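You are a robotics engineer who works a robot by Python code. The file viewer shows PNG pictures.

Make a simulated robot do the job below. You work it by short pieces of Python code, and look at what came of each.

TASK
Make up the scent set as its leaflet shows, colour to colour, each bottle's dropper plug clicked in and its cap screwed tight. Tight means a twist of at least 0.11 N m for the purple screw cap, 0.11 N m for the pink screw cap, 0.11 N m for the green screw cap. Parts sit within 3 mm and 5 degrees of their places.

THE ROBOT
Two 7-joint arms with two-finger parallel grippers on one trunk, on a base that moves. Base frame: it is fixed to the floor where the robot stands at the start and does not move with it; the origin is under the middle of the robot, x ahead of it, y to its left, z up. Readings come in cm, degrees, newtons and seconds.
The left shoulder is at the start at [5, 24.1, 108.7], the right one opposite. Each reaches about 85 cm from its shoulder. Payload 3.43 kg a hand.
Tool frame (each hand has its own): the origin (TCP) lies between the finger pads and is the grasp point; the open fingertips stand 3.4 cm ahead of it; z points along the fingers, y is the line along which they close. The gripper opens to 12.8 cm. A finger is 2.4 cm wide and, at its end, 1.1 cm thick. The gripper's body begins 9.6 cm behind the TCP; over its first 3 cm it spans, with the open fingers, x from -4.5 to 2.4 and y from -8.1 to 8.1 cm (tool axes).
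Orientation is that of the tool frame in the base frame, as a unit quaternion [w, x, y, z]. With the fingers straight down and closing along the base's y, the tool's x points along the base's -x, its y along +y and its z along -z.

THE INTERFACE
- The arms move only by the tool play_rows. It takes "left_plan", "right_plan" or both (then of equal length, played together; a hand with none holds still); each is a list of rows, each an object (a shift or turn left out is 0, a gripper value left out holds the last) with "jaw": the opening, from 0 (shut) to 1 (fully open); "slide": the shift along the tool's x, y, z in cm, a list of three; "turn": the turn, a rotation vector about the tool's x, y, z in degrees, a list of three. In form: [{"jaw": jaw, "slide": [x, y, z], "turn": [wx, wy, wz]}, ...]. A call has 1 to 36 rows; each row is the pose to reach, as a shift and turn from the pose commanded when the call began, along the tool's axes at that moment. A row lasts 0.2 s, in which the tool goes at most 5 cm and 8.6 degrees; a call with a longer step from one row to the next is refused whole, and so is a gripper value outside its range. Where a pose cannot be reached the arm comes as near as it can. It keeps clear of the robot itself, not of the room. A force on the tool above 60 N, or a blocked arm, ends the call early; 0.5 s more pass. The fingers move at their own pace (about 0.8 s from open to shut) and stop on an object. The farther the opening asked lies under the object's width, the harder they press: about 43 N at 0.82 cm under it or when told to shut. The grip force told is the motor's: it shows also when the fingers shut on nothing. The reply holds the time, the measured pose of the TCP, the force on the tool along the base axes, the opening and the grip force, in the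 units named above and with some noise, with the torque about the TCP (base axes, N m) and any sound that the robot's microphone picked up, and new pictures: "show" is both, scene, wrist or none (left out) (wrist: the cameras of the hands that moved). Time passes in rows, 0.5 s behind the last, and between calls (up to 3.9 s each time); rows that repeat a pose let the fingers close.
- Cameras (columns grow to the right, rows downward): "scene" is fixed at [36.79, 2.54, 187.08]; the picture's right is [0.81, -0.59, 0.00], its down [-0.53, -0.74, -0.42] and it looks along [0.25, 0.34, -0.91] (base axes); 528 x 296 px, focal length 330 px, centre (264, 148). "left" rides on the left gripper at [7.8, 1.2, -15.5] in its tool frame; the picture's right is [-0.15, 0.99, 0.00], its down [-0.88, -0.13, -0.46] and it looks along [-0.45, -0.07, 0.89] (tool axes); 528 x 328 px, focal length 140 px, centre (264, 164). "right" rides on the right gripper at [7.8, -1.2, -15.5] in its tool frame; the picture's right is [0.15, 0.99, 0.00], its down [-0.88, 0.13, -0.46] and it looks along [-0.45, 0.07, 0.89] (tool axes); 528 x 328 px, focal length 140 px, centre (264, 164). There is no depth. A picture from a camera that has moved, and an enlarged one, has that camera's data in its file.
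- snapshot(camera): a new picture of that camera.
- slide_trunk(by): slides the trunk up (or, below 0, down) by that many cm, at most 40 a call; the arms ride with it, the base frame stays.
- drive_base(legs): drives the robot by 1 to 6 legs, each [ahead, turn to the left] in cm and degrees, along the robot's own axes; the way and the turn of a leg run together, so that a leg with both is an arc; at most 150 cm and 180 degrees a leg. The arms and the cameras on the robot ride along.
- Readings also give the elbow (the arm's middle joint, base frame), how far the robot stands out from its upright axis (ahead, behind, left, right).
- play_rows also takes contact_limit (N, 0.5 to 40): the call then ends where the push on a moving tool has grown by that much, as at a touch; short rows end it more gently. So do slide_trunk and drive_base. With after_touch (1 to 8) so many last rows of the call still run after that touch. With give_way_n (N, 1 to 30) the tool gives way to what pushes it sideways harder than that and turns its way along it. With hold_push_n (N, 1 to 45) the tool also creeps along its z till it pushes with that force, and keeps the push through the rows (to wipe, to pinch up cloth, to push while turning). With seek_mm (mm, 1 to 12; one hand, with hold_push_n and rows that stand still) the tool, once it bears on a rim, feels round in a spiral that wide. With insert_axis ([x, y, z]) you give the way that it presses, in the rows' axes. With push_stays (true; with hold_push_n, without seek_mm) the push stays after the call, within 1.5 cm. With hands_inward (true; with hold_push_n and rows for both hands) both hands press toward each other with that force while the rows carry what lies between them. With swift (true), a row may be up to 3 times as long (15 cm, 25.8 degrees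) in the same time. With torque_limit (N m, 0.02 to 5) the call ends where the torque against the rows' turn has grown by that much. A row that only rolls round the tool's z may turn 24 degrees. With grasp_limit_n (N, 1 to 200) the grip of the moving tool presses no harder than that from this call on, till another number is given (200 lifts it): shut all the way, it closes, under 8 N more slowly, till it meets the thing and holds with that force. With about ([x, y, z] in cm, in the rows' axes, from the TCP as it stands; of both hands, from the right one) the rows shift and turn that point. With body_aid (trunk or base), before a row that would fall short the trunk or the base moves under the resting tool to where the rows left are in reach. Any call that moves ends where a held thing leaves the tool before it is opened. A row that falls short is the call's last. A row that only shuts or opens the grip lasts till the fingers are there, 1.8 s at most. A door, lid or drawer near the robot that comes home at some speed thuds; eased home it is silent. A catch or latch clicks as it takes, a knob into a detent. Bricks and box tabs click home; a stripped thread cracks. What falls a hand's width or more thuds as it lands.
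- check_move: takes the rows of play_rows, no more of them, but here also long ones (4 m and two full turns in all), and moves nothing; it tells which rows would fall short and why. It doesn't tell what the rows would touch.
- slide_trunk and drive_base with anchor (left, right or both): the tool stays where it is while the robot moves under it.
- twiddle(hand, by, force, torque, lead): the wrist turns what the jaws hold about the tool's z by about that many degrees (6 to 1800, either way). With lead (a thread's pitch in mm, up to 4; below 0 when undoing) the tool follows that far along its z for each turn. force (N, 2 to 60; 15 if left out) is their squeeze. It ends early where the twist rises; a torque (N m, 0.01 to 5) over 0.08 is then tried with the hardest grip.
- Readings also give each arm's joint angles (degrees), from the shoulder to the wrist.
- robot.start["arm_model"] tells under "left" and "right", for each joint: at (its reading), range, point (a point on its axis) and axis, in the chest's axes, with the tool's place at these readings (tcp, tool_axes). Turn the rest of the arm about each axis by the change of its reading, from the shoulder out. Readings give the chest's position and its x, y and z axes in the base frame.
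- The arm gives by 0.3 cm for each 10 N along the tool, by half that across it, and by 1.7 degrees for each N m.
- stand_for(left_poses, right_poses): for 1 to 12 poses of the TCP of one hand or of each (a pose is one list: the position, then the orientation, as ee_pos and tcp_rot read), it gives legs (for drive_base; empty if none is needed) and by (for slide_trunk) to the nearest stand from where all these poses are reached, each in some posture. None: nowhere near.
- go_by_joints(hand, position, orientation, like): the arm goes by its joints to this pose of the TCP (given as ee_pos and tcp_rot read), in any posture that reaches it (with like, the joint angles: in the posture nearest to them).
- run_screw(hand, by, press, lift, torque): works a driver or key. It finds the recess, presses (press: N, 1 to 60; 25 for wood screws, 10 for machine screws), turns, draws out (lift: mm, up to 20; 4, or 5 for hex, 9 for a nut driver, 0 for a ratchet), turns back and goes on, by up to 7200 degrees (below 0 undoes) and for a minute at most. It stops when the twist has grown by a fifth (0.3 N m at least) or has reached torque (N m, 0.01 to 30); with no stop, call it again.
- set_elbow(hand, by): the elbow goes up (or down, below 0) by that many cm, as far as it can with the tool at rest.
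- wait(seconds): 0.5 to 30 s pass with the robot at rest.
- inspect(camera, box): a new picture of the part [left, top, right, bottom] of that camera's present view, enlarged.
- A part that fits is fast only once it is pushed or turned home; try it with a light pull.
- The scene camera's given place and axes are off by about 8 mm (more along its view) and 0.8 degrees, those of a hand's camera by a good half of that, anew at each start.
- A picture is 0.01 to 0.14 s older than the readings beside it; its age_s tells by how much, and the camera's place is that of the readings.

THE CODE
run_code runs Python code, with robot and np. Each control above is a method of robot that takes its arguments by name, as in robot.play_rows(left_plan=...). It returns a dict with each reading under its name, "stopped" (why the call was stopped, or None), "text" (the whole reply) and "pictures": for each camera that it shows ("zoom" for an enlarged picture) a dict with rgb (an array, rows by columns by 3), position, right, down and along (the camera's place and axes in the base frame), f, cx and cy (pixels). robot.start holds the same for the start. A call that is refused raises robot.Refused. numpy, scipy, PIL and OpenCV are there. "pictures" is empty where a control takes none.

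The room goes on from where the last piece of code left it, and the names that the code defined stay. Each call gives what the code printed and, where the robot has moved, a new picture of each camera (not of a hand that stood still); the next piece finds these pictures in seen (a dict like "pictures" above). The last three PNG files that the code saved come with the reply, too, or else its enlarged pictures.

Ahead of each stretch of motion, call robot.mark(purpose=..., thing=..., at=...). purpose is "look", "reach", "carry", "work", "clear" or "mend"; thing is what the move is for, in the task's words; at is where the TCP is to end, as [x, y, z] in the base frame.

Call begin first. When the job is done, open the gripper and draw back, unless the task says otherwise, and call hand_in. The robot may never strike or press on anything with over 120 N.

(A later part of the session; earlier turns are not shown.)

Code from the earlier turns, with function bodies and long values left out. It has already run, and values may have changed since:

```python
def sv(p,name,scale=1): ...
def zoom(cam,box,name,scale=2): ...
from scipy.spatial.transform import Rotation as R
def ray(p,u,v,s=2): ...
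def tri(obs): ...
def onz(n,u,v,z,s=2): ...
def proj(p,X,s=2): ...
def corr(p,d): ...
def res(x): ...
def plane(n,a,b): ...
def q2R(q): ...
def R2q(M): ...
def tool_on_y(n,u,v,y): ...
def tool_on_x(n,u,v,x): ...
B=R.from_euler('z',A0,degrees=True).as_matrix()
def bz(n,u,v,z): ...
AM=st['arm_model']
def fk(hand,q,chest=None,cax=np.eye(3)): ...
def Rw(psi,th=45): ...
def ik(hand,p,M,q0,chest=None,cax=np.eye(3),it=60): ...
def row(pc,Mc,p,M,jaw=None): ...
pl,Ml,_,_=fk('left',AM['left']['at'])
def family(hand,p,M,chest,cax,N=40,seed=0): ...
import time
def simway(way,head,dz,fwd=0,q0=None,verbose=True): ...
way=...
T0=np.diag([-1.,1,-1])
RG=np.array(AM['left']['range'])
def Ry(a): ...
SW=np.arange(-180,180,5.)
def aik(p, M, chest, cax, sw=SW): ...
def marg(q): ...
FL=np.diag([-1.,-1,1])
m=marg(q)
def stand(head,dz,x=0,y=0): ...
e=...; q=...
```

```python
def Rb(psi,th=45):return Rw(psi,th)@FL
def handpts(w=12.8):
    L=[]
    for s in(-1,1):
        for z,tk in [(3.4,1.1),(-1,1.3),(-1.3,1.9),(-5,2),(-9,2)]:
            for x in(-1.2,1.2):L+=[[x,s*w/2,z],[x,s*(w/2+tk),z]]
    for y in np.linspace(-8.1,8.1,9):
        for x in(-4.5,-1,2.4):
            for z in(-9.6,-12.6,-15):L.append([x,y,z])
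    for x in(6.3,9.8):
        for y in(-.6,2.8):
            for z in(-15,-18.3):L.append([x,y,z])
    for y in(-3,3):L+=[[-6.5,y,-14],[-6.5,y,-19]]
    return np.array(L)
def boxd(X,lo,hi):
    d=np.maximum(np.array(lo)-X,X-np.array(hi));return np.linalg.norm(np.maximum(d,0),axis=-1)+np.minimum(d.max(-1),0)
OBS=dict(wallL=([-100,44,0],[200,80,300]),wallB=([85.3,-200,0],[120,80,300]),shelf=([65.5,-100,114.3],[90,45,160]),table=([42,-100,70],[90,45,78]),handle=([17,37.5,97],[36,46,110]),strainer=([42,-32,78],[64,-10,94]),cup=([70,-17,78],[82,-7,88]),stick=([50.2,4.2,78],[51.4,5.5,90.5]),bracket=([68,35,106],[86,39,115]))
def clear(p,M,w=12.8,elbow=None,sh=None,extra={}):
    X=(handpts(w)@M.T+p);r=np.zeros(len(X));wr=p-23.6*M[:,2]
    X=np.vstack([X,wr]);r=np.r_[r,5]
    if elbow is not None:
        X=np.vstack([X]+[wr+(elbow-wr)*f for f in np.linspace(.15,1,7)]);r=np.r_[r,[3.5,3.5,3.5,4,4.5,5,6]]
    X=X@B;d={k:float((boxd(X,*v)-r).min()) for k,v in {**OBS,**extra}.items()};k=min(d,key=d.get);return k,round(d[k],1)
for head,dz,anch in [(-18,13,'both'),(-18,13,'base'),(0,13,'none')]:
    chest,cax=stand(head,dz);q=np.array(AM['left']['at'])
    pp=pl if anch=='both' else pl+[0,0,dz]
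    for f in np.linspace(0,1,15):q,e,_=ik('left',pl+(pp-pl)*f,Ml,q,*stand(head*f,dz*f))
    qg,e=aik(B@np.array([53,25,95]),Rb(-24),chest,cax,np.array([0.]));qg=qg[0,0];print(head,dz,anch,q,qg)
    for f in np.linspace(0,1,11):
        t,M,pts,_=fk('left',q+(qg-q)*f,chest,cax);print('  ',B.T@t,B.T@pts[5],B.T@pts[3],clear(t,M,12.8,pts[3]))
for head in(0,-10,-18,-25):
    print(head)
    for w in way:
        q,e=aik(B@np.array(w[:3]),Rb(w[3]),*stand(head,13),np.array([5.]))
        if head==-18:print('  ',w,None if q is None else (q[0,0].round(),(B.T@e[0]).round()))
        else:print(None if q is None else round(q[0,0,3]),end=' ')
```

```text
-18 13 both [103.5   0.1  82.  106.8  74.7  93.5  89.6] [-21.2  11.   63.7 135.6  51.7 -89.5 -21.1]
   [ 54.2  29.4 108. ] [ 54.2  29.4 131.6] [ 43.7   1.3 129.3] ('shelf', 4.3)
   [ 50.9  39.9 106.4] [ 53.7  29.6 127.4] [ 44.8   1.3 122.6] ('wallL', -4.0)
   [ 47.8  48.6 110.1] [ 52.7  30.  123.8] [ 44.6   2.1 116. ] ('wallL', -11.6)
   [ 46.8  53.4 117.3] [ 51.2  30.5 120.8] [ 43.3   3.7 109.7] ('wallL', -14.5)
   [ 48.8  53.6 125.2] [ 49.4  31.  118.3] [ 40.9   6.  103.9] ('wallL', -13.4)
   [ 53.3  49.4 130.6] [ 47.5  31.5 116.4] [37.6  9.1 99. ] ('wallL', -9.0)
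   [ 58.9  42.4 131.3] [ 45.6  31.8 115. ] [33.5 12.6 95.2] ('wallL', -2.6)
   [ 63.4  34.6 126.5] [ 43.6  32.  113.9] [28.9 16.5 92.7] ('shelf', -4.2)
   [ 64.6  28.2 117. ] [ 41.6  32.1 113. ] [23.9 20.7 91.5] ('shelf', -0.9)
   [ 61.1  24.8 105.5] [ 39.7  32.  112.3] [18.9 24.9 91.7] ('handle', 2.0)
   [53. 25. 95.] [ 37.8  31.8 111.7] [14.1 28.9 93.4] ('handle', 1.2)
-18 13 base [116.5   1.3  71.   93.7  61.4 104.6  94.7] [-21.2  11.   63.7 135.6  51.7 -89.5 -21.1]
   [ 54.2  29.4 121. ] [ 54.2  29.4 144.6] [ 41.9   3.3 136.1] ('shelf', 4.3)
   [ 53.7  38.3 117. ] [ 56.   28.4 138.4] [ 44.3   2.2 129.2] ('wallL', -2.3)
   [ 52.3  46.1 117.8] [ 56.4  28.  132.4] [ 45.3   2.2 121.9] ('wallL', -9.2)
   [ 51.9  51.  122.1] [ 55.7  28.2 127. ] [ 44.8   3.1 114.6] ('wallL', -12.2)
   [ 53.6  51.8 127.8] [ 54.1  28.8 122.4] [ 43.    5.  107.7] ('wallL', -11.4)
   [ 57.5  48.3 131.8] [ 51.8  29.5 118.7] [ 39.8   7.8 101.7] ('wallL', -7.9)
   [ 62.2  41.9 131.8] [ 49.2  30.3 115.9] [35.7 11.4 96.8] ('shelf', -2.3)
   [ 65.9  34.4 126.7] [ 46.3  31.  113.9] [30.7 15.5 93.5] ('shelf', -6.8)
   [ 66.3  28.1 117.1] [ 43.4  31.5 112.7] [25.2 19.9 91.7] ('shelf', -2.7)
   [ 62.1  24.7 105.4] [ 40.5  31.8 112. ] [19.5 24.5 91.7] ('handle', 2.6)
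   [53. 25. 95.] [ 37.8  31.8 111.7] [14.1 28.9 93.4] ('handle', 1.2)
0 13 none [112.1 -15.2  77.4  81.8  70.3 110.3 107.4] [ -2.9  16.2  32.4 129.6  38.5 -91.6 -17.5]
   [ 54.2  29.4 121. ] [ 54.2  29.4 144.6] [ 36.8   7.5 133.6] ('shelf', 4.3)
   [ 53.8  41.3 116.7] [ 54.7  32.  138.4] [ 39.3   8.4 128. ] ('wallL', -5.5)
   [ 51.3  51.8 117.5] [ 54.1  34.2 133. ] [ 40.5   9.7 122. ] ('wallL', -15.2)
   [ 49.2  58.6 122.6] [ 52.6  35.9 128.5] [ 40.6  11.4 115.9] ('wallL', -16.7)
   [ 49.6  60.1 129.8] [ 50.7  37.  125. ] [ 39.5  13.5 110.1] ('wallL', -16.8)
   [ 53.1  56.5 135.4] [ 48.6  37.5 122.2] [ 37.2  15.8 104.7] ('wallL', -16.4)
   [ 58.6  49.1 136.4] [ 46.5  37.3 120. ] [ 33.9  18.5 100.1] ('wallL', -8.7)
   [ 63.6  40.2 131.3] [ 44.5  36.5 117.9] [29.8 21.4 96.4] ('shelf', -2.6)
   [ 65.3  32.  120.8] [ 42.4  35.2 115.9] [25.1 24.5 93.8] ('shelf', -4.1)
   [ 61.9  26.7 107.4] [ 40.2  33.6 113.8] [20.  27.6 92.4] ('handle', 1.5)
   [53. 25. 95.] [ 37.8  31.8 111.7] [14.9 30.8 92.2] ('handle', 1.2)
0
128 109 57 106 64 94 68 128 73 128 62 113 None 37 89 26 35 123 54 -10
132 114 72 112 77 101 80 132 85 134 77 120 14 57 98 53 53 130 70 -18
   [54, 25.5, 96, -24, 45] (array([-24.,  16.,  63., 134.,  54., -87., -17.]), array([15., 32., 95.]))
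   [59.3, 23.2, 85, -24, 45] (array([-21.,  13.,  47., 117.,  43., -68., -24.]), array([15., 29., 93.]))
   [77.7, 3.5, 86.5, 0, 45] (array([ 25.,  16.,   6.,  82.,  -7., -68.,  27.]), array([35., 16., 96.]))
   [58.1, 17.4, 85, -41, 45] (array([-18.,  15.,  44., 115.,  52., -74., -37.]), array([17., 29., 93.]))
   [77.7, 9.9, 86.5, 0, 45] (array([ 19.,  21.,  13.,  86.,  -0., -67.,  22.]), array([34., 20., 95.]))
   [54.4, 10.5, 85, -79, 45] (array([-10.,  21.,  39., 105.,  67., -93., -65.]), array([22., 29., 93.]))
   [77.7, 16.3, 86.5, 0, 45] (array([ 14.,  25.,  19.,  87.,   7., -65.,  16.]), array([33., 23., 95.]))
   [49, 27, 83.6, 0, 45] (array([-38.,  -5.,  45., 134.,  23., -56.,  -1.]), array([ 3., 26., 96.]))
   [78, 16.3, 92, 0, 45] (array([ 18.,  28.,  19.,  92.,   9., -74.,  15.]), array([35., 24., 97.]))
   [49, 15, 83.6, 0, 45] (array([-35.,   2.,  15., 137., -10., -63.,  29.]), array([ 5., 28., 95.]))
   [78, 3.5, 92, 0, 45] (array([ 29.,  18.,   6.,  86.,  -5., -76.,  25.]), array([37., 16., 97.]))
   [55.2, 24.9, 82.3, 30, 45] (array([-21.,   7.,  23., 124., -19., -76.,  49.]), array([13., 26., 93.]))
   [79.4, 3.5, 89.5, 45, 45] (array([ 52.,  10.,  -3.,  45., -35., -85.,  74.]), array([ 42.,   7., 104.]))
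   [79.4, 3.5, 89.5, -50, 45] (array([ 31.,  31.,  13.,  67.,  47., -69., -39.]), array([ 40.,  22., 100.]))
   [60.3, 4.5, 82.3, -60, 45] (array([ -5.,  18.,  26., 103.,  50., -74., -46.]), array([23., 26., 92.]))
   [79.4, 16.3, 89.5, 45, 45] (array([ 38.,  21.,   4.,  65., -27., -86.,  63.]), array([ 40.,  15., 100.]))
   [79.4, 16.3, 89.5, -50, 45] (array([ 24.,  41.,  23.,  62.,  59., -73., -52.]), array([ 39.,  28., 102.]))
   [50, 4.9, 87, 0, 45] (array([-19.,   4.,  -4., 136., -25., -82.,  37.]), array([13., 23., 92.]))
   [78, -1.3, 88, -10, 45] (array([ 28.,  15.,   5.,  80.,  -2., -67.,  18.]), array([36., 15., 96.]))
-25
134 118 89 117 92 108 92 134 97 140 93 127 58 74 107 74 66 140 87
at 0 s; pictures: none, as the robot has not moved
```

```python
from scipy.optimize import minimize
def Rx(a):c,s=np.cos(a),np.sin(a);return np.array([[1,0,0],[0,c,-s],[0,s,c]])
def Rz(a):c,s=np.cos(a),np.sin(a);return np.array([[c,-s,0],[s,c,0],[0,0,1]])
def ffk(q,chest,cax):
    a=np.radians(q);S=chest+cax@[5,24.12,0];Rs=cax@Ry(-a[0])@Rx(a[1])@Rz(a[2]);E=S+Rs@[2,0,-31.];Rf=Rs@Ry(-a[3]);W=E+Rf@[-2,0,-30.];M=Rf@Rz(a[4])@Ry(-a[5])@Rz(a[6])@T0
    return W+23.6*M[:,2],M,S,E,W
HP=handpts();LO=np.array([v[0] for v in OBS.values()]+[[47,0,78]],float);HI=np.array([v[1] for v in OBS.values()]+[[66,31,86.5]],float);NM=list(OBS)+['board']
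def armclear(q,chest,cax,HP=HP):
    t,M,S,E,W=ffk(q,chest,cax);f=np.linspace(0,1,7)[:,None]
    X=np.vstack([HP@M.T+t,W+(E-W)*f,E+(S-E)*f[1:3]]);r=np.r_[np.zeros(len(HP)),4.5,3.5,3.5,3.5,4,4.5,5,4.5,4.5]
    Xb=X@B;d=np.maximum(LO[:,None]-Xb,Xb-HI[:,None]);dd=(np.linalg.norm(np.maximum(d,0),axis=-1)+np.minimum(d.max(-1),0)-r).min(1)
    Xc=(X-chest)@cax
    own=[(boxd(Xc,[-12,-14,-50],[14,14,10])-r).min(),(boxd(Xc,[34.5,-4,-4],[42,13,15])-r).min(),(boxd(Xc,[27,0,13],[42,9,27])-r).min()]
    return np.r_[dd,own],t,E
def pathcost(qs,chest,cax,show=False):
    c=0;L=0
    for k,(a,b) in enumerate(zip(qs[:-1],qs[1:])):
        ta=ffk(a,chest,cax)[0];tb=ffk(b,chest,cax)[0];tp=ta
        for f in np.linspace(0,1,9)[1:]:
            q=a+(b-a)*f;d,t,E=armclear(q,chest,cax);dev=np.linalg.norm(t-(ta+(tb-ta)*f));sink=min(ta[2],tb[2])-t[2];L+=np.linalg.norm(t-tp);tp=t
            c+=np.sum(np.maximum(8-d[:-3],0)**2)+np.sum(np.maximum(3-d[-3:],0)**2)+max(dev-14,0)**2+max(sink-2,0)**2*3
            if show:print('  ',k,(B.T@t).round(),(B.T@E).round(),'dev',round(dev),NM[d[:-3].argmin()],d[:-3].min().round(1),d[-3:])
        c+=np.sum(np.maximum(6-np.minimum(b-RG[:,0],RG[:,1]-b),0)**2)+np.abs(b-a).sum()*0.01
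    return c+0.15*L
sol={}
for name,head,dz,up in [('Y',0,13,0),('Yup',0,13,13),('Z',-43,13,0)]:
  chest,cax=stand(head,dz);q=np.array(AM['left']['at'])
  for f in np.linspace(0,1,15):q,e,_=ik('left',pl+[0,0,up*f],Ml,q,*stand(head*f,dz*f))
  qg=np.array([-5,12,5,128,0,-75,0.])
  for nseg in (1,2):
    def cost(x):
        qs=[q]+list(x.reshape(-1,7));t,M,*_=ffk(qs[-1],chest,cax)
        return pathcost(qs,chest,cax)+np.sum(((qs[-1]-qg)/[15,10,15,10,25,20,25])**2)
    x0=np.concatenate([q+(qg-q)*f for f in np.linspace(0,1,nseg+1)[1:]])
    if nseg==2:x0[:7]=[100,-10,100,100,60,-20,100]
    t0=time.time();s=minimize(cost,x0,method='L-BFGS-B',options=dict(maxiter=120,eps=1e-2));sol[name,nseg]=s.x.reshape(-1,7)
    print(name,nseg,round(s.fun,1),q.round(),sol[name,nseg].round(),time.time()-t0);pathcost([q]+list(sol[name,nseg]),chest,cax,True)
```

```text
Y 1 539.5 [100. -20.  84.  95.  80.  98. 103.] [[ 33. -20.   4. 117. -20. 113.  22.]] 2.2042596340179443
   0 [ 48.  35. 109.] [ 38.   5. 123.] dev 8 wallL 1.4 [ 7.2 -2.5  8.3]
   0 [ 41.  37. 113.] [ 38.   5. 119.] dev 13 wallL -1.4 [ 7.1 -2.6 11.8]
   0 [ 36.  37. 117.] [ 37.   5. 115.] dev 16 wallL -1.3 [ 6.7 -1.6 15.3]
   0 [ 32.  34. 122.] [ 36.   5. 111.] dev 16 wallL 1.4 [ 5.8  1.9 17.5]
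   0 [ 29.  30. 125.] [ 34.   5. 108.] dev 14 wallL 6.1 [ 4.7  3.7 17.9]
   0 [ 26.  24. 128.] [ 32.   5. 104.] dev 10 wallL 12.2 [ 3.2  4.5 13.3]
   0 [ 24.  17. 128.] [ 29.   6. 101.] dev 6 shelf 14.7 [1.5 2.7 9.5]
   0 [ 21.  11. 126.] [26.  6. 98.] dev 0 shelf 17.3 [-0.2  1.9  6.8]
Y 2 314.9 [100. -20.  84.  95.  80.  98. 103.] [[ 38. -18. -13. 139. 125. 112.  93.]
 [ 18.  13.   8. 134.  75.   2.  26.]] 6.916220426559448
   0 [ 53.  33. 109.] [ 38.   5. 124.] dev 5 wallL 3.3 [ 7.2 -2.4  8. ]
   0 [ 53.  34. 112.] [ 38.   5. 120.] dev 9 wallL 1.4 [ 7.2 -2.5 11.3]
   0 [ 53.  35. 114.] [ 37.   5. 116.] dev 12 wallL 1.1 [ 6.8 -2.2 14. ]
   0 [ 53.  33. 117.] [ 36.   5. 113.] dev 13 wallL 2.9 [ 6.2  0.7 15.1]
   0 [ 54.  30. 119.] [ 35.   5. 109.] dev 12 wallL 6.6 [ 5.2  2.  14.1]
   0 [ 54.  25. 120.] [ 33.   5. 106.] dev 9 shelf 6.3 [ 3.9  2.7 11. ]
   0 [ 53.  19. 120.] [ 30.   6. 103.] dev 5 shelf 6.3 [2.4 3.4 6.8]
   0 [ 51.  13. 119.] [ 27.   6. 100.] dev 0 shelf 7.8 [0.7 0.8 4.2]
   1 [ 53.  19. 122.] [27.  8. 98.] dev 6 shelf 7.1 [1.4 2.4 6.3]
   1 [ 53.  24. 126.] [27. 11. 97.] dev 11 shelf 7.6 [2.4 3.1 8.4]
   1 [ 52.  27. 130.] [27. 13. 96.] dev 14 shelf 8.8 [ 3.5  4.1 10.7]
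   1 [ 50.  28. 135.] [27. 15. 95.] dev 15 wallL 7.9 [ 4.7  5.5 13. ]
   1 [ 48.  27. 138.] [26. 18. 95.] dev 14 wallL 8.7 [ 6.   7.1 13.1]
   1 [ 48.  24. 141.] [26. 20. 94.] dev 11 shelf 10.8 [ 7.4  7.5 11.7]
   1 [ 48.  20. 142.] [25. 23. 94.] dev 7 shelf 9.8 [ 8.9  6.2 12. ]
   1 [ 49.  16. 140.] [24. 25. 94.] dev 0 handle 7.9 [10.3  6.9 13.7]
Yup 1 293.2 [112. -15.  77.  82.  70. 110. 107.] [[  37.  -16.    3.  112.   13.  111. -138.]] 2.4845986366271973
   0 [ 50.  33. 120.] [ 38.   7. 129.] dev 5 wallL 3.4 [ 7.7 -0.2  5.4]
   0 [ 46.  36. 120.] [ 39.   7. 125.] dev 9 wallL 2.3 [ 8.1 -0.4  8.3]
   0 [ 42.  36. 121.] [ 39.   6. 120.] dev 10 wallL 3.2 [ 8.  -0.6 12.1]
   0 [ 38.  35. 123.] [ 38.   6. 115.] dev 10 wallL 5.9 [ 7.5 -0.1 15.1]
   0 [ 35.  33. 125.] [ 37.   6. 111.] dev 9 wallL 6.7 [ 6.6  2.8 16.6]
   0 [ 33.  29. 126.] [ 34.   7. 107.] dev 6 wallL 8.9 [ 5.3  4.3 15.7]
   0 [ 30.  25. 126.] [ 32.   7. 103.] dev 3 wallL 11.7 [ 3.6  4.4 12.1]
   0 [ 27.  21. 126.] [28.  8. 99.] dev 0 wallL 14.8 [1.8 2.6 9.7]
Yup 2 185.5 [112. -15.  77.  82.  70. 110. 107.] [[ 34. -17.  24. 138. 158. 111. 150.]
 [ -1.   8. -16. 138.  76.  34.  44.]] 9.010860919952393
   0 [ 55.  30. 117.] [ 38.   7. 129.] dev 3 shelf 4.7 [ 7.7 -0.3  5.5]
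   0 [ 56.  31. 114.] [ 39.   6. 124.] dev 5 wallL 5.1 [ 8.  -0.5  8.7]
   0 [ 56.  31. 112.] [ 39.   6. 119.] dev 7 wallL 4.6 [ 7.9 -0.8 12.7]
   0 [ 57.  31. 111.] [ 38.   6. 114.] dev 8 wallL 4.8 [ 7.3  0.3 16.4]
   0 [ 57.  30. 110.] [ 36.   6. 110.] dev 8 wallL 5.8 [ 6.2  4.2 19.2]
   0 [ 57.  28. 109.] [ 34.   7. 105.] dev 6 wallL 7.9 [ 4.7  7.1 21.5]
   0 [ 57.  25. 109.] [ 31.   7. 101.] dev 4 bracket 9.0 [ 2.9  9.4 21.3]
   0 [ 55.  20. 108.] [27.  8. 98.] dev 0 shelf 9.9 [ 1.1 11.1 19.6]
   1 [ 55.  25. 109.] [26. 10. 96.] dev 6 shelf 7.2 [ 1.4 11.2 18.9]
   1 [ 55.  29. 111.] [24. 12. 95.] dev 11 shelf 6.8 [ 2.1 10.9 18.4]
   1 [ 54.  31. 115.] [23. 14. 94.] dev 14 shelf 7.3 [ 2.3  9.6 18. ]
   1 [ 53.  31. 119.] [21. 16. 93.] dev 15 shelf 8.0 [ 2.9  8.2 18. ]
   1 [ 52.  30. 123.] [20. 18. 92.] dev 14 wallL 7.4 [ 4.2  6.9 18.3]
   1 [ 51.  26. 126.] [18. 20. 91.] dev 11 shelf 9.2 [ 5.7  6.  16.6]
   1 [ 49.  20. 128.] [16. 22. 91.] dev 7 shelf 10.1 [ 6.4  5.3 13.1]
   1 [ 47.  13. 129.] [14. 25. 91.] dev 0 handle 9.3 [ 6.3  2.9 13. ]
Z 1 102.1 [117.  36.  71. 108.  69.  85.  75.] [[ 39. -14.  26. 138. -24.  69. -14.]] 2.192333698272705
   0 [ 49.  31. 113.] [ 50.  -5. 130.] dev 5 wallL 5.3 [18.2 21.6 23.5]
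   0 [ 44.  30. 119.] [ 49.  -9. 127.] dev 9 wallL 5.9 [17.  18.9 22.1]
   0 [ 41.  28. 125.] [ 47. -12. 122.] dev 11 shelf 8.2 [15.7 16.3 21.4]
   0 [ 37.  24. 131.] [ 45. -14. 117.] dev 11 shelf 9.4 [14.1 13.4 21.3]
   0 [ 34.  19. 135.] [ 41. -16. 112.] dev 10 shelf 11.0 [12.  11.1 22. ]
   0 [ 32.  13. 138.] [ 37. -16. 107.] dev 7 strainer 8.8 [ 9.4 10.8 20.5]
   0 [ 29.   7. 139.] [ 33. -15. 103.] dev 4 strainer 7.7 [ 6.3 11.1 15.6]
   0 [ 27.   2. 140.] [ 28. -13.  99.] dev 0 strainer 10.2 [ 2.8 11.  11.3]
Z 2 42.1 [117.  36.  71. 108.  69.  85.  75.] [[ 39. -14.  22. 138. -11.  96.  80.]
 [  8.   9.   8. 138.  -6. -15.  10.]] 5.018657445907593
   0 [ 50.  30. 113.] [ 50.  -5. 130.] dev 4 shelf 5.6 [18.2 21.5 23.5]
   0 [ 45.  28. 118.] [ 49.  -9. 127.] dev 7 shelf 7.1 [17.  18.8 22.1]
   0 [ 42.  25. 123.] [ 47. -12. 122.] dev 8 shelf 8.5 [15.7 16.2 21.3]
   0 [ 38.  21. 126.] [ 45. -14. 117.] dev 8 shelf 9.8 [14.  13.3 21.3]
   0 [ 35.  16. 128.] [ 41. -16. 112.] dev 7 shelf 11.6 [11.9 11.  22. ]
   0 [ 31.  12. 129.] [ 37. -16. 107.] dev 5 strainer 8.8 [ 9.3 10.8 20.5]
   0 [ 27.   8. 129.] [ 33. -15. 103.] dev 3 strainer 7.8 [ 6.1 10.6 15.2]
   0 [ 23.   5. 129.] [ 28. -13.  99.] dev 0 strainer 10.4 [ 2.6 10.2 11.1]
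   1 [ 26.   5. 134.] [ 28. -11.  98.] dev 6 strainer 9.4 [ 2.9 10.3 12. ]
   1 [ 29.   3. 138.] [29. -9. 96.] dev 11 strainer 8.5 [ 3.4 10.4 13.2]
   1 [ 32.   0. 142.] [29. -7. 95.] dev 13 strainer 8.0 [ 4.1 10.9 13.5]
   1 [ 36.  -5. 144.] [30. -5. 94.] dev 15 strainer 7.7 [ 5.  11.6 12.1]
   1 [ 40. -10. 144.] [30. -3. 93.] dev 14 strainer 7.9 [ 6.   9.5 12.1]
   1 [ 44. -16. 142.] [30. -0. 93.] dev 11 strainer 8.6 [ 7.   8.3 12.3]
   1 [ 47. -21. 137.] [31.  2. 92.] dev 6 strainer 9.1 [ 8.   8.3 12.5]
   1 [ 50. -25. 132.] [31.  5. 92.] dev 0 shelf 7.9 [ 9.   7.8 13.9]
at 0 s; pictures: none, as the robot has not moved
```

```python
import sys
rng=np.random.default_rng(1)
head,dz=-45,13
chest,cax=stand(head,dz);best=[]
t0=time.time()
for up in (0,):
  q=np.array(AM['left']['at'])
  for f in np.linspace(0,1,15):q,e,_=ik('left',pl+[0,0,up*f],Ml,q,*stand(head*f,dz*f))
  qA=q.copy()
  def cost(x):
    qs=[qA]+list(x.reshape(-1,7));g=qs[-1];t,M,S,E,W=ffk(g,chest,cax)
    return pathcost(qs,chest,cax)+(max(g[5]+45,0)/2)**2+(max(abs(g[4])-60,0)/3)**2+(max(abs(g[6])-70,0)/3)**2+(max(E[2]-102,0))**2+max(102-t[2],0)**2+max(np.hypot(*t[:2])-54,0)**2
  for x0 in ([[20,-5,35,125,20,-60,40]],[[110,5,100,130,10,10,110],[20,-5,35,125,20,-60,40]],[[85,-10,90,130,-10,0,110],[20,-5,35,125,20,-60,40]],[[60,-15,70,130,-10,-30,110],[10,5,25,130,0,-60,40]]):
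    s=minimize(cost,np.array(x0,float).ravel(),method='L-BFGS-B',options=dict(maxiter=100,eps=1e-2));best.append((s.fun,s.x.reshape(-1,7)))
    print(round(s.fun,1),qA.round(),best[-1][1].round(),time.time()-t0)
for c,x in sorted(best,key=lambda a:a[0])[:2]:print(c);pathcost([qA]+list(x),chest,cax,True)
```

```text
376.5 [119.  39.  69. 108.  68.  85.  75.] [[ 59. -18.  52. 145.  65. -31.  76.]] 0.8363194465637207
27.2 [119.  39.  69. 108.  68.  85.  75.] [[ 60. -14.   1. 138.  40.  98. 120.]
 [ 48.  -9.  43. 138.  60. -45.  63.]] 8.949005842208862
27.0 [119.  39.  69. 108.  68.  85.  75.] [[ 60. -14.   4. 138.  37.  97. 134.]
 [ 48.  -9.  43. 138.  60. -45.  70.]] 16.29485845565796
27.0 [119.  39.  69. 108.  68.  85.  75.] [[ 60. -14.   3. 138.  41.  97. 142.]
 [ 48.  -9.  43. 138.  61. -45.  70.]] 24.683654308319092
26.956888910534886
   0 [ 52.  30. 114.] [ 50.  -5. 132.] dev 5 shelf 5.8 [18.6 22.7 24.2]
   0 [ 51.  28. 120.] [ 49.  -9. 130.] dev 8 shelf 7.6 [17.3 19.9 22.2]
   0 [ 49.  25. 124.] [ 47. -13. 127.] dev 10 shelf 9.2 [15.9 17.1 20.5]
   0 [ 48.  21. 127.] [ 45. -16. 123.] dev 10 shelf 11.1 [14.4 13.8 19.3]
   0 [ 46.  17. 128.] [ 42. -18. 119.] dev 9 shelf 12.7 [12.8 10.3 18.6]
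   0 [ 45.  13. 129.] [ 38. -20. 116.] dev 7 shelf 14.7 [10.8  6.7 17. ]
   0 [ 43.  10. 128.] [ 34. -21. 112.] dev 4 strainer 14.4 [ 8.6  4.5 13.3]
   0 [ 41.   7. 126.] [ 30. -20. 109.] dev 0 strainer 13.9 [6.  2.9 9.6]
   1 [ 43.  10. 132.] [ 30. -20. 108.] dev 6 strainer 13.1 [ 6.   4.  11.6]
   1 [ 44.  11. 137.] [ 31. -20. 107.] dev 11 strainer 12.3 [ 6.   5.1 13.7]
   1 [ 46.  10. 143.] [ 31. -19. 106.] dev 13 strainer 11.5 [ 6.1  6.3 15.7]
   1 [ 48.   8. 147.] [ 31. -18. 105.] dev 14 strainer 10.7 [ 6.1  7.5 17.8]
   1 [ 50.   3. 150.] [ 31. -18. 105.] dev 13 strainer 10.0 [ 6.1  8.7 19.8]
   1 [ 51.  -2. 151.] [ 32. -17. 104.] dev 11 strainer 9.3 [ 6.1  9.9 20.1]
   1 [ 52.  -7. 150.] [ 32. -16. 103.] dev 6 strainer 8.6 [ 6.1 11.2 19.8]
   1 [ 53. -12. 148.] [ 32. -16. 102.] dev 0 strainer 8.0 [ 6.1 12.4 20.1]
27.02753144404799
   0 [ 52.  30. 114.] [ 50.  -5. 132.] dev 5 shelf 5.8 [18.6 22.7 24.2]
   0 [ 50.  28. 120.] [ 49.  -9. 130.] dev 8 shelf 7.6 [17.3 19.8 22.2]
   0 [ 49.  25. 124.] [ 47. -13. 127.] dev 10 shelf 9.3 [15.9 17.  20.5]
   0 [ 47.  21. 127.] [ 45. -16. 123.] dev 10 shelf 11.4 [14.4 13.8 19.3]
   0 [ 45.  17. 128.] [ 42. -18. 119.] dev 9 shelf 13.8 [12.7 10.2 18.6]
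   0 [ 43.  13. 128.] [ 38. -20. 115.] dev 7 shelf 15.8 [10.8  6.6 17. ]
   0 [ 41.  10. 127.] [ 34. -21. 112.] dev 4 strainer 14.4 [ 8.5  4.5 13.5]
   0 [ 39.   8. 126.] [ 30. -20. 108.] dev 0 strainer 13.9 [5.9 3.  9.8]
   1 [ 41.  11. 131.] [ 30. -20. 108.] dev 6 strainer 13.1 [ 5.9  4.  11.8]
   1 [ 43.  12. 137.] [ 30. -19. 107.] dev 11 strainer 12.3 [ 6.   5.1 13.8]
   1 [ 46.  11. 143.] [ 31. -19. 106.] dev 13 strainer 11.5 [ 6.   6.3 15.8]
   1 [ 48.   8. 147.] [ 31. -18. 105.] dev 14 strainer 10.8 [ 6.   7.5 17.9]
   1 [ 50.   3. 150.] [ 31. -18. 105.] dev 13 strainer 10.0 [ 6.   8.7 19.8]
   1 [ 51.  -2. 151.] [ 32. -17. 104.] dev 11 strainer 9.3 [ 6.   9.9 19.8]
   1 [ 52.  -7. 150.] [ 32. -16. 103.] dev 6 strainer 8.7 [ 6.  11.1 19.7]
   1 [ 53. -12. 148.] [ 32. -16. 102.] dev 0 strainer 8.0 [ 6.  12.3 20. ]
at 0 s; pictures: none, as the robot has not moved
```

```python
def armclear(q,chest,cax,HP=HP):
    t,M,S,E,W=ffk(q,chest,cax);f=np.linspace(0,1,7)[:,None]
    X=np.vstack([HP@M.T+t,W+(E-W)*f,E+(S-E)*f[1:3]]);r=np.r_[np.zeros(len(HP)),4.5,3.5,3.5,3.5,4,4.5,5,4.5,4.5]
    Xb=X@B;d=np.maximum(LO[:,None]-Xb,Xb-HI[:,None]);dd=(np.linalg.norm(np.maximum(d,0),axis=-1)+np.minimum(d.max(-1),0)-r).min(1)
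    Xc=(X-chest)@cax
    own=[(boxd(Xc,[-12,-14,-50],[14,14,10])-r).min(),20,20]
    return np.r_[dd,own],t,E
chest,cax=stand(3,13,11.5,-13.5);print(B.T@ffk(qA,chest,cax)[2])
def track(q,pa,pb,Ma,Mb,ch,cx,n=12):
    rv=R.from_matrix(Ma.T@Mb).as_rotvec()
    for f in np.linspace(0,1,n):q,e,_=ik('left',pa+(pb-pa)*f,Ma@R.from_rotvec(rv*f).as_matrix(),q,ch,cx)
    return q,e
qA,e=track(np.array(AM['left']['at']),pl+[0,0,13],B@[42,25,107],Ml,Ml,*stand(0,13));print(qA,e,B.T@ffk(qA,chest,cax)[0])
best=[]
def cost(x):
    qs=[qA]+list(x.reshape(-1,7));g=qs[-1];t,M,S,E,W=ffk(g,chest,cax)
    return pathcost(qs,chest,cax)+(max(g[5]+45,0)/2)**2+(max(abs(g[4])-60,0)/3)**2+(max(abs(g[6])-70,0)/3)**2+(max(E[2]-98,0))**2+0.15*np.linalg.norm(t-B@[59,23,85])+0.05*np.degrees(R.from_matrix(M.T@Rb(-24)).magnitude())
for x0 in ([[105,-15,100,100,-30,-40,150],[20,10,20,105,20,-70,0]],[[80,-15,75,100,-30,-70,130],[20,10,20,105,20,-70,0]],[[60,-14,3,138,41,97,120],[20,5,10,130,20,-60,40]],[[90,-15,80,90,0,-50,130],[40,0,30,95,20,-70,40]]):
    s=minimize(cost,np.array(x0,float).ravel(),method='L-BFGS-B',options=dict(maxiter=90,eps=1e-2));best.append((s.fun,s.x.reshape(-1,7)))
    print(round(s.fun,1),best[-1][1].round())
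for c,x in sorted(best,key=lambda a:a[0])[:2]:print(c);pathcost([qA]+list(x),chest,cax,True)
```

```text
[ 17.7   5.9 121.8]
[ 75.6 -23.   55.5 125.9  83.9 115.   86.6] 0.2546068846778366 [ 46.5  16.6 107.7]
49.2 [[ 62.  -7.  48. 138. -25.  30. 166.]
 [-32.   6.  54. 140.  62. -43. -37.]]
44.2 [[ 45.  -2.  37. 123.  13.  81. 166.]
 [-12.  -8.  58. 140.  61. -43. -19.]]
27.7 [[ -7.  36. -42. 136.  60. 109.  77.]
 [  1.  35.  -4. 138.  60. -45.  54.]]
24.9 [[ 58.  -7.  15. 118.  64.  75.  77.]
 [  0.  24.  66. 138.  60. -45. -11.]]
24.897566172400044
   0 [ 46.  20. 110.] [ 43. -10. 115.] dev 3 shelf 12.1 [ 6.2 20.  20. ]
   0 [ 46.  23. 112.] [ 43. -10. 113.] dev 5 handle 11.5 [ 6.4 20.  20. ]
   0 [ 45.  26. 116.] [ 44.  -9. 112.] dev 6 wallL 10.2 [ 6.6 20.  20. ]
   0 [ 45.  27. 119.] [ 44.  -8. 111.] dev 7 wallL 8.9 [ 6.8 20.  20. ]
   0 [ 45.  29. 123.] [ 44.  -7. 110.] dev 6 wallL 8.6 [ 7. 20. 20.]
   0 [ 45.  29. 128.] [ 43.  -6. 109.] dev 5 wallL 9.3 [ 7.1 20.  20. ]
   0 [ 45.  28. 132.] [ 43.  -5. 108.] dev 3 strainer 9.8 [ 7.3 20.  20. ]
   0 [ 45.  26. 136.] [ 43.  -4. 107.] dev 0 strainer 9.2 [ 7.4 20.  20. ]
   1 [ 45.  29. 138.] [ 42.  -1. 103.] dev 4 strainer 7.8 [ 7.6 20.  20. ]
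   1 [ 45.  31. 140.] [ 40.   2. 100.] dev 7 strainer 8.4 [ 7.9 20.  20. ]
   1 [ 46.  31. 141.] [38.  5. 98.] dev 8 wallL 8.9 [ 8.5 20.  20. ]
   1 [ 47.  31. 142.] [35.  8. 96.] dev 9 wallL 8.3 [ 9.5 20.  20. ]
   1 [ 49.  30. 141.] [32. 11. 94.] dev 8 wallL 8.1 [10.9 20.  20. ]
   1 [ 51.  29. 139.] [29. 14. 94.] dev 7 shelf 8.1 [12.3 20.  20. ]
   1 [ 53.  28. 136.] [25. 17. 94.] dev 4 shelf 7.8 [13.7 20.  20. ]
   1 [ 54.  28. 132.] [22. 19. 94.] dev 0 shelf 7.7 [15. 20. 20.]
27.732434976171415
   0 [ 44.  22. 110.] [ 43.  -8. 110.] dev 6 handle 9.9 [ 6.6 20.  20. ]
   0 [ 41.  25. 113.] [ 42.  -4. 106.] dev 11 handle 7.9 [ 7.1 20.  20. ]
   0 [ 40.  26. 117.] [ 40.   1. 101.] dev 14 strainer 7.8 [ 7.6 20.  20. ]
   0 [ 39.  25. 120.] [37.  5. 98.] dev 14 board 9.8 [ 8.7 20.  20. ]
   0 [ 40.  23. 122.] [33. 10. 95.] dev 13 board 11.2 [10.5 20.  20. ]
   0 [ 41.  19. 122.] [29. 14. 94.] dev 10 board 14.5 [11.2 20.  20. ]
   0 [ 41.  15. 120.] [25. 19. 94.] dev 5 strainer 10.4 [ 7.7 20.  20. ]
   0 [ 40.  11. 117.] [21. 23. 96.] dev 0 handle 9.5 [ 3. 20. 20.]
   1 [ 44.   6. 121.] [21. 23. 96.] dev 6 strainer 9.4 [ 4.6 20.  20. ]
   1 [ 46.   1. 124.] [21. 23. 96.] dev 10 strainer 9.7 [ 6.1 20.  20. ]
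   1 [ 48.  -5. 126.] [22. 23. 96.] dev 13 handle 9.8 [ 7.8 20.  20. ]
   1 [ 50. -10. 125.] [22. 23. 96.] dev 14 handle 9.8 [ 9.3 20.  20. ]
   1 [ 51. -14. 123.] [23. 23. 96.] dev 13 shelf 8.8 [10.4 20.  20. ]
   1 [ 52. -16. 119.] [23. 23. 96.] dev 11 shelf 7.9 [11.2 20.  20. ]
   1 [ 53. -17. 115.] [24. 23. 96.] dev 6 shelf 9.0 [11.7 20.  20. ]
   1 [ 53. -16. 110.] [24. 22. 96.] dev 0 strainer 7.9 [12.2 20.  20. ]
at 0 s; pictures: none, as the robot has not moved
```

```python
def legs_states(legs,n=4):
    x=np.zeros(2);h=0;out=[]
    for d,a in legs:
        for i in range(n*10):
            h+=a/n/20;x=x+d/n/10*np.array([np.cos(np.radians(h)),np.sin(np.radians(h))]);h+=a/n/20
            if i%10==9:out.append((x.copy(),h))
    return out
LEGS=[[0,-62],[11,0],[7.5,65]]
S_=legs_states(LEGS);print(S_[-1])
rows=[];q=np.array(AM['left']['at'])
for x,h in S_:
    ch,cx=stand(h,0,*x);rows.append(row(pl,Ml,cx.T@(pl-ch)+[0,0,108.75],cx.T@Ml))
    q,e,_=ik('left',pl,Ml,q,ch,cx);d,t,E=armclear(q,ch,cx);print(round(h),B.T@ffk(q,ch,cx)[2],q.round(),round(e,3),B.T@E)
print(robot.check_move(left_plan=rows)['text'])
def armclear(q,chest,cax,HP=HP):
    t,M,S,E,W=ffk(q,chest,cax);f=np.linspace(0,1,7)[:,None]
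    X=np.vstack([HP@M.T+t,W+(E-W)*f,E+(S-E)*f[1:3]]);r=np.r_[np.zeros(len(HP)),4.5,3.5,3.5,3.5,4,4.5,5,4.5,4.5]
    Xb=X@B;d=np.maximum(LO[:,None]-Xb,Xb-HI[:,None]);dd=(np.linalg.norm(np.maximum(d,0),axis=-1)+np.minimum(d.max(-1),0)-r).min(1)
    Xc=(X-chest)@cax
    own=[(boxd(Xc,[-12,-14,-50],[14,14,10])-r).min()-2,(boxd(Xc,[34.5,-4,-4],[42,13,15])-r).min()-2,(boxd(Xc,[27,0,13],[42,9,27])-r).min()-2]
    return np.r_[dd,own],t,E
x,h=S_[-1];chest,cax=stand(h,13,*x)
q_end=q.copy();best=[]
for up in (0,13):
  q=q_end.copy()
  for f in np.linspace(0,1,8):q,e,_=ik('left',pl+[0,0,up*f],Ml,q,*stand(h,13*f,*x))
  qA=q.copy()
  for x0 in ([[20,15,0,130,90,80,60],[0,20,40,130,60,-50,-10]],[[58,-7,15,118,64,75,77],[0,24,66,138,60,-45,-11]],[[40,10,20,130,110,100,60],[0,24,30,138,60,-45,-11]]):
    s=minimize(cost,np.array(x0,float).ravel(),method='L-BFGS-B',options=dict(maxiter=70,eps=1e-2));best.append((s.fun,s.x.reshape(-1,7),qA))
    print(up,round(s.fun,1),qA.round(),best[-1][1].round())
for c,x,qa in sorted(best,key=lambda a:a[0])[:3]:print(c);pathcost([qa]+list(x),chest,cax,True)
```

```text
(array([ 11.3, -13.2]), 3.000000000000078)
-16 [ 17.2  17.7 108.8] [115.  -1.  72.  93.  63. 106.  96.] 0.0 [ 41.3   3.8 122.6]
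-31 [ 21.3  12.4 108.8] [123.  16.  64.  97.  57. 100.  88.] 0.0 [ 45.2   1.4 125.3]
-46 [ 23.8   6.3 108.8] [136.  35.  49.  94.  53.  96.  82.] 0.0 [ 47.8   0.3 127.5]
-62 [ 24.6  -0.3 108.8] [162.  49.  22.  85.  52.  95.  80.] 0.0 [ 49.   0. 128.]
-62 [ 25.2  -3.  108.8] [169.  50.  16.  81.  51.  94.  79.] 0.0 [ 49.2  -0.1 128.2]
-62 [ 25.7  -5.7 108.8] [170.  59.   1.  76.  60. 101.  75.] 0.133 [ 51.9  -1.4 124.9]
-62 [ 26.2  -8.4 108.8] [170.  55.  -0.  72.  56.  98.  77.] 0.32 [ 51.4  -4.7 126.6]
-62 [ 26.7 -11.1 108.8] [170.  52.   0.  68.  51.  95.  79.] 0.481 [ 50.9  -7.8 127.9]
-46 [ 26.4  -6.  108.8] [151.  56.  26.  76.  63. 103.  72.] 0.0 [ 52.8   0.4 123.9]
-29 [ 24.7  -1.1 108.8] [125.  40.  51.  84.  65. 105.  73.] 0.0 [ 52.4   0.7 122.8]
-13 [ 21.7   3.1 108.8] [114.  22.  62.  85.  68. 109.  77.] 0.0 [ 50.2   1.5 121. ]
3 [ 17.7   6.2 108.8] [108.   4.  67.  81.  74. 114.  85.] 0.0 [ 46.8   3.1 119.1]
left hand would fall short: row 6, 7, 8, 9 (row 6: joint 1 at its end (1 is at the shoulder); short by 1.7 cm and 0.0 degrees; another posture of the arm reaches the last pose; with body_aid the robot looks for a place from which the rows are in reach)
0 57.5 [ 95.   0.  77.  95.  84. 103.  81.] [[ 57. -13.  17. 122.   6. 109.  40.]
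 [ 19.  29.  55. 138.  39. -45.  -3.]]
0 57.9 [ 95.   0.  77.  95.  84. 103.  81.] [[ 57. -13.  19. 120.   9. 109.  73.]
 [ 27.  24.  50. 138.  30. -45.   6.]]
0 55.3 [ 95.   0.  77.  95.  84. 103.  81.] [[ 57. -12.  15. 121.   1. 109.  -9.]
 [ 26.  21.  52. 138.  37. -46.   9.]]
13 49.4 [108.   4.  67.  81.  74. 114.  85.] [[ 29.  -5.  22. 138.  -3. 109.  79.]
 [  6.  36.  63. 138.  47. -45.  -5.]]
13 45.6 [108.   4.  67.  81.  74. 114.  85.] [[ 56. -11.  13. 129.  13. 109.  83.]
 [ 23.  29.  60. 138.  51. -45.   3.]]
13 45.6 [108.   4.  67.  81.  74. 114.  85.] [[ 56. -11.   9. 133.  21. 109.  76.]
 [ 24.  28.  63. 138.  60. -45.  -4.]]
45.62318739323718
   0 [ 49.  30. 121.] [ 48.   2. 129.] dev 3 wallL 5.7 [ 9.8  7.  11.9]
   0 [ 45.  30. 122.] [ 48.   0. 126.] dev 5 wallL 6.2 [ 9.6  5.8 12.1]
   0 [ 41.  28. 124.] [ 48.  -1. 122.] dev 6 wallL 7.6 [ 9.2  4.7 13. ]
   0 [ 37.  26. 125.] [ 48.  -2. 119.] dev 6 wallL 10.3 [ 8.6  3.5 14.4]
   0 [ 34.  22. 125.] [ 47.  -3. 116.] dev 5 shelf 12.8 [ 7.8  2.5 15.2]
   0 [ 31.  19. 125.] [ 45.  -4. 112.] dev 3 strainer 14.3 [ 6.8  2.7 14.6]
   0 [ 28.  16. 125.] [ 44.  -5. 109.] dev 2 strainer 11.0 [ 5.6  2.9 12.8]
   0 [ 25.  13. 123.] [ 42.  -5. 106.] dev 0 strainer 7.9 [ 4.2  3.  10. ]
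   1 [ 24.  18. 129.] [ 42.  -3. 104.] dev 6 strainer 7.6 [ 5.   6.6 13.8]
   1 [ 24.  22. 135.] [ 41.   1. 102.] dev 11 strainer 8.5 [ 6.  10.4 17.6]
   1 [ 27.  25. 141.] [ 40.   4. 101.] dev 14 stick 9.2 [ 7.1 14.1 21.4]
   1 [ 30.  27. 146.] [39.  7. 99.] dev 15 stick 9.2 [ 8.4 17.7 25.2]
   1 [ 35.  28. 148.] [38. 10. 99.] dev 14 wallL 8.5 [ 9.8 20.1 27.4]
   1 [ 40.  28. 149.] [36. 13. 98.] dev 11 wallL 8.0 [11.3 22.3 28.6]
   1 [ 44.  28. 148.] [35. 16. 98.] dev 6 wallL 7.9 [12.9 24.5 29.6]
   1 [ 47.  28. 145.] [33. 19. 98.] dev 0 wallL 8.0 [14.5 26.5 30.6]
45.631777841859105
   0 [ 49.  30. 121.] [ 48.   2. 129.] dev 3 wallL 5.7 [ 9.8  7.  11.9]
   0 [ 45.  30. 122.] [ 48.   0. 126.] dev 5 wallL 6.3 [ 9.6  5.8 12.1]
   0 [ 41.  28. 124.] [ 48.  -1. 122.] dev 6 wallL 7.8 [ 9.2  4.7 13. ]
   0 [ 37.  25. 125.] [ 48.  -2. 119.] dev 6 shelf 10.2 [ 8.6  3.5 14.4]
   0 [ 34.  22. 126.] [ 47.  -3. 116.] dev 5 shelf 11.3 [ 7.8  2.5 15.4]
   0 [ 31.  18. 126.] [ 45.  -4. 112.] dev 4 shelf 12.7 [ 6.8  2.7 15.4]
   0 [ 28.  14. 126.] [ 44.  -5. 109.] dev 2 strainer 11.0 [ 5.6  3.1 12.3]
   0 [ 25.  11. 125.] [ 42.  -5. 106.] dev 0 strainer 8.0 [4.2 3.2 8.3]
   1 [ 24.  16. 131.] [ 42.  -2. 104.] dev 6 strainer 7.6 [ 5.   7.  12.9]
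   1 [ 25.  21. 137.] [ 41.   1. 102.] dev 11 strainer 8.5 [ 6.  10.8 17.4]
   1 [ 27.  24. 142.] [ 40.   4. 101.] dev 13 stick 9.1 [ 7.2 14.6 21.6]
   1 [ 32.  26. 146.] [39.  7. 99.] dev 14 stick 9.2 [ 8.4 18.  25.3]
   1 [ 36.  28. 149.] [38. 10. 98.] dev 14 wallL 9.1 [ 9.9 20.4 27.1]
   1 [ 41.  28. 149.] [36. 14. 98.] dev 11 wallL 8.2 [11.5 22.7 28.4]
   1 [ 46.  28. 148.] [34. 17. 98.] dev 6 wallL 8.0 [13.1 24.9 29.5]
   1 [ 49.  28. 145.] [33. 20. 98.] dev 0 wallL 7.9 [14.8 27.  30.3]
49.350964202627665
   0 [ 48.  30. 119.] [ 48.   2. 127.] dev 5 wallL 5.4 [10.2  7.4 12.9]
   0 [ 42.  30. 119.] [ 48.   1. 122.] dev 8 wallL 6.1 [10.1  6.7 14.7]
   0 [ 36.  28. 120.] [ 48.   1. 117.] dev 9 wallL 8.3 [ 9.6  6.1 16.7]
   0 [ 32.  24. 121.] [ 46.   0. 112.] dev 9 shelf 9.6 [ 8.7  6.8 19. ]
   0 [ 28.  20. 122.] [ 44.   0. 107.] dev 7 shelf 10.9 [ 7.4  9.1 21.4]
   0 [ 25.  15. 123.] [ 41.   0. 102.] dev 5 strainer 8.2 [ 5.8 11.4 18.4]
   0 [ 23.  10. 123.] [38.  0. 99.] dev 2 strainer 7.1 [ 4.1 12.  14.7]
   0 [ 20.   5. 122.] [33.  1. 95.] dev 0 strainer 8.8 [ 2.7  9.2 12.4]
   1 [ 20.  10. 129.] [33.  4. 95.] dev 6 board 11.5 [ 4.5 12.8 15.1]
   1 [ 23.  14. 135.] [32.  7. 94.] dev 11 board 12.0 [ 6.3 16.6 19.1]
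   1 [ 27.  18. 141.] [31. 10. 94.] dev 14 board 12.7 [ 8.3 20.8 21.9]
   1 [ 33.  21. 144.] [30. 13. 94.] dev 15 board 13.7 [10.1 22.8 23.8]
   1 [ 39.  24. 146.] [29. 16. 95.] dev 14 wallL 11.8 [11.9 24.3 26.2]
   1 [ 45.  26. 146.] [28. 19. 95.] dev 11 wallL 9.7 [13.6 25.9 28.5]
   1 [ 49.  27. 144.] [27. 22. 97.] dev 6 wallL 8.5 [15.2 27.5 29.5]
   1 [ 53.  28. 140.] [26. 25. 98.] dev 0 wallL 7.8 [16.8 27.9 29.9]
at 0 s; pictures: scene
```

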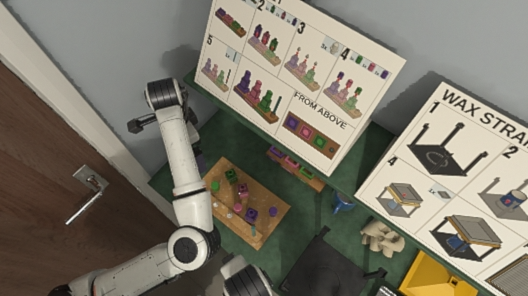

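```python
RH=[0.]
def armclear(q,chest,cax,HP=HP):
    t,M,S,E,W=ffk(q,chest,cax);f=np.linspace(0,1,7)[:,None]
    X=np.vstack([HP@M.T+t,W+(E-W)*f,E+(S-E)*f[1:3]]);r=np.r_[np.zeros(len(HP)),4.5,3.5,3.5,3.5,4,4.5,5,4.5,4.5]
    Xb=X@B;d=np.maximum(LO[:,None]-Xb,Xb-HI[:,None]);dd=(np.linalg.norm(np.maximum(d,0),axis=-1)+np.minimum(d.max(-1),0)-r).min(1)
    Xc=(X-chest)@cax;Xr=Xc+[0,RH[0],0]
    own=[(boxd(Xc,[-12,-14,-50],[14,14,10])-r).min()-2,(boxd(Xr,[34.5,-4,-4],[42,13,15])-r).min()-2,(boxd(Xr,[27,0,13],[42,9,27])-r).min()-2]
    return np.r_[dd,own],t,E
LEGS=[[0,-50],[17.4,0],[0,53]];S_=legs_states(LEGS,3);x,h=S_[-1];SF=stand(h,13,*x);S0=stand(0,13);q0=np.array(AM['left']['at'])
def cost(x,show=False):
    v,g=x.reshape(2,7);t,M,S,E,W=ffk(g,*SF)
    c=pathcost([q0,v],*S0,show)+pathcost([v,g],*SF,show)
    for xx,hh in S_[2::2]:
        d,_,_=armclear(v,*stand(hh,13,*xx));c+=np.sum(np.maximum(8-d[:-3],0)**2)
        if show:print('drive',hh,NM[d[:-3].argmin()],d[:-3].min())
    return c+(max(g[5]+45,0)/2)**2+(max(abs(g[4])-75,0)/3)**2+(max(abs(g[6])-70,0)/3)**2+(max(E[2]-98,0))**2+0.3*np.linalg.norm(t-B@[59,23,85])+0.1*np.degrees(R.from_matrix(M.T@Rb(-24)).magnitude())
best=[]
for rh in (0,25):
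  RH[0]=rh
  for x0 in ([[34,-17,24,138,158,111,150],[0,20,40,130,60,-60,-10]],[[30,-5,0,130,110,105,90],[0,20,30,130,60,-70,0]],[[90,-18,70,120,60,60,110],[10,10,30,120,30,-75,20]]):
    s=minimize(cost,np.array(x0,float).ravel(),method='L-BFGS-B',options=dict(maxiter=70,eps=1e-2));best.append((s.fun,s.x,rh))
    print(rh,round(s.fun,1),s.x.round())
for c,x,rh in sorted(best,key=lambda a:a[0])[:2]:RH[0]=rh;print(c,rh);cost(x,True)
```

```text
0 404.8 [ 18. -10. -16. 139. 128. 112. 166.  -8.  26.  73. 136.  74. -41. -17.]
0 446.2 [ 27. -12. -29. 142. 102. 112.  92.   1.  21.  71. 139.  74. -48.   4.]
0 105.9 [164. -11.  -8.  32. 124. 110. 166.  36.  19.  40. 139.   5. -44.   2.]
25 81.9 [115. -18. -31.  75. 127. 110. 139.  37.  12.  48. 138.  38. -45. -22.]
25 82.4 [116. -18. -32.  75. 128. 110. 135.  35.  15.  50. 138.  36. -46. -23.]
25 82.1 [116. -18. -30.  77. 128. 110. 144.  35.  15.  49. 138.  31. -45. -12.]
81.9169061038432 25
   0 [ 56.  31. 128.] [ 36.   7. 134.] dev 6 wallL 5.1 [ 4.6 22.6 26.6]
   0 [ 56.  31. 136.] [ 36.   7. 135.] dev 10 wallL 5.0 [ 4.2 22.2 26.1]
   0 [ 55.  29. 144.] [ 35.   7. 135.] dev 13 wallL 6.5 [ 3.9 21.8 25.6]
   0 [ 53.  26. 152.] [ 35.   6. 136.] dev 14 shelf 8.1 [ 3.5 21.2 25.1]
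   0 [ 50.  21. 158.] [ 35.   6. 136.] dev 13 shelf 9.8 [ 3.1 20.7 24.5]
   0 [ 47.  15. 163.] [ 34.   5. 136.] dev 11 shelf 12.1 [ 2.8 20.1 23.1]
   0 [ 44.   9. 166.] [ 34.   5. 136.] dev 6 shelf 14.7 [ 2.4 18.6 17.6]
   0 [ 42.   1. 167.] [ 33.   4. 136.] dev 0 shelf 17.2 [ 2.2 16.  10.4]
   0 [ 52.  -5. 169.] [ 43.  -9. 132.] dev 6 shelf 8.3 [ 4.4 18.3 15.9]
   0 [ 53.   4. 169.] [ 45.  -7. 127.] dev 11 shelf 7.8 [ 6.1 21.9 22.3]
   0 [ 52.  12. 167.] [ 47.  -5. 122.] dev 14 shelf 10.5 [ 7.4 25.4 29.4]
   0 [ 50.  17. 164.] [ 47.  -3. 116.] dev 14 shelf 8.6 [ 8.1 27.8 35.1]
   0 [ 48.  20. 160.] [ 46.   0. 111.] dev 13 shelf 7.5 [ 8.5 30.7 39. ]
   0 [ 49.  20. 157.] [ 44.   3. 106.] dev 9 shelf 8.2 [ 8.6 34.  42. ]
   0 [ 52.  21. 151.] [ 41.   6. 102.] dev 5 shelf 7.9 [ 8.7 36.7 45. ]
   0 [ 54.  25. 143.] [38.  9. 98.] dev 0 shelf 7.8 [ 9.2 39.5 47.8]
drive -50.000000000000036 shelf 34.19067878610413
drive -50.000000000000036 shelf 29.66334954644924
drive -32.33333333333338 shelf 17.88113536869016
drive 2.9999999999999445 shelf 10.584896946011183
82.13214310717575 25
   0 [ 56.  31. 128.] [ 36.   7. 134.] dev 6 wallL 5.2 [ 4.6 22.6 26.6]
   0 [ 56.  31. 136.] [ 36.   7. 135.] dev 10 wallL 5.1 [ 4.2 22.2 26.2]
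   0 [ 55.  29. 144.] [ 35.   7. 135.] dev 13 wallL 6.5 [ 3.8 21.8 25.7]
   0 [ 53.  26. 152.] [ 35.   6. 136.] dev 14 shelf 7.8 [ 3.5 21.3 25.1]
   0 [ 50.  22. 158.] [ 34.   6. 136.] dev 13 shelf 9.6 [ 3.1 20.7 24.5]
   0 [ 47.  16. 163.] [ 34.   5. 136.] dev 11 shelf 12.1 [ 2.7 20.1 23.5]
   0 [ 44.   9. 166.] [ 34.   5. 136.] dev 6 shelf 15.0 [ 2.4 18.9 18.6]
   0 [ 41.   2. 167.] [ 33.   4. 136.] dev 0 shelf 17.8 [ 2.1 16.6 11.7]
   0 [ 51.  -4. 169.] [ 43.  -8. 132.] dev 7 shelf 8.6 [ 4.5 19.  17.1]
   0 [ 53.   6. 169.] [ 45.  -6. 127.] dev 11 shelf 7.7 [ 6.4 22.9 23.7]
   0 [ 51.  14. 166.] [ 47.  -4. 121.] dev 14 shelf 10.2 [ 7.7 26.2 30.9]
   0 [ 49.  19. 163.] [ 47.  -2. 116.] dev 14 shelf 9.5 [ 8.6 28.8 36.4]
   0 [ 48.  21. 160.] [ 46.   1. 111.] dev 12 shelf 7.9 [ 9. 32. 40.]
   0 [ 49.  21. 156.] [ 44.   4. 106.] dev 9 shelf 8.5 [ 9.2 35.2 43.1]
   0 [ 52.  23. 151.] [ 41.   8. 102.] dev 5 shelf 7.9 [ 9.6 38.  46.1]
   0 [ 53.  27. 143.] [37. 11. 98.] dev 0 shelf 8.0 [10.3 41.  49.1]
drive -50.000000000000036 shelf 34.8430748144971
drive -50.000000000000036 shelf 30.331645813536618
drive -32.33333333333338 shelf 18.483294672522632
drive 2.9999999999999445 shelf 11.265077034213324
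at 0 s; pictures: none, as the robot has not moved
```

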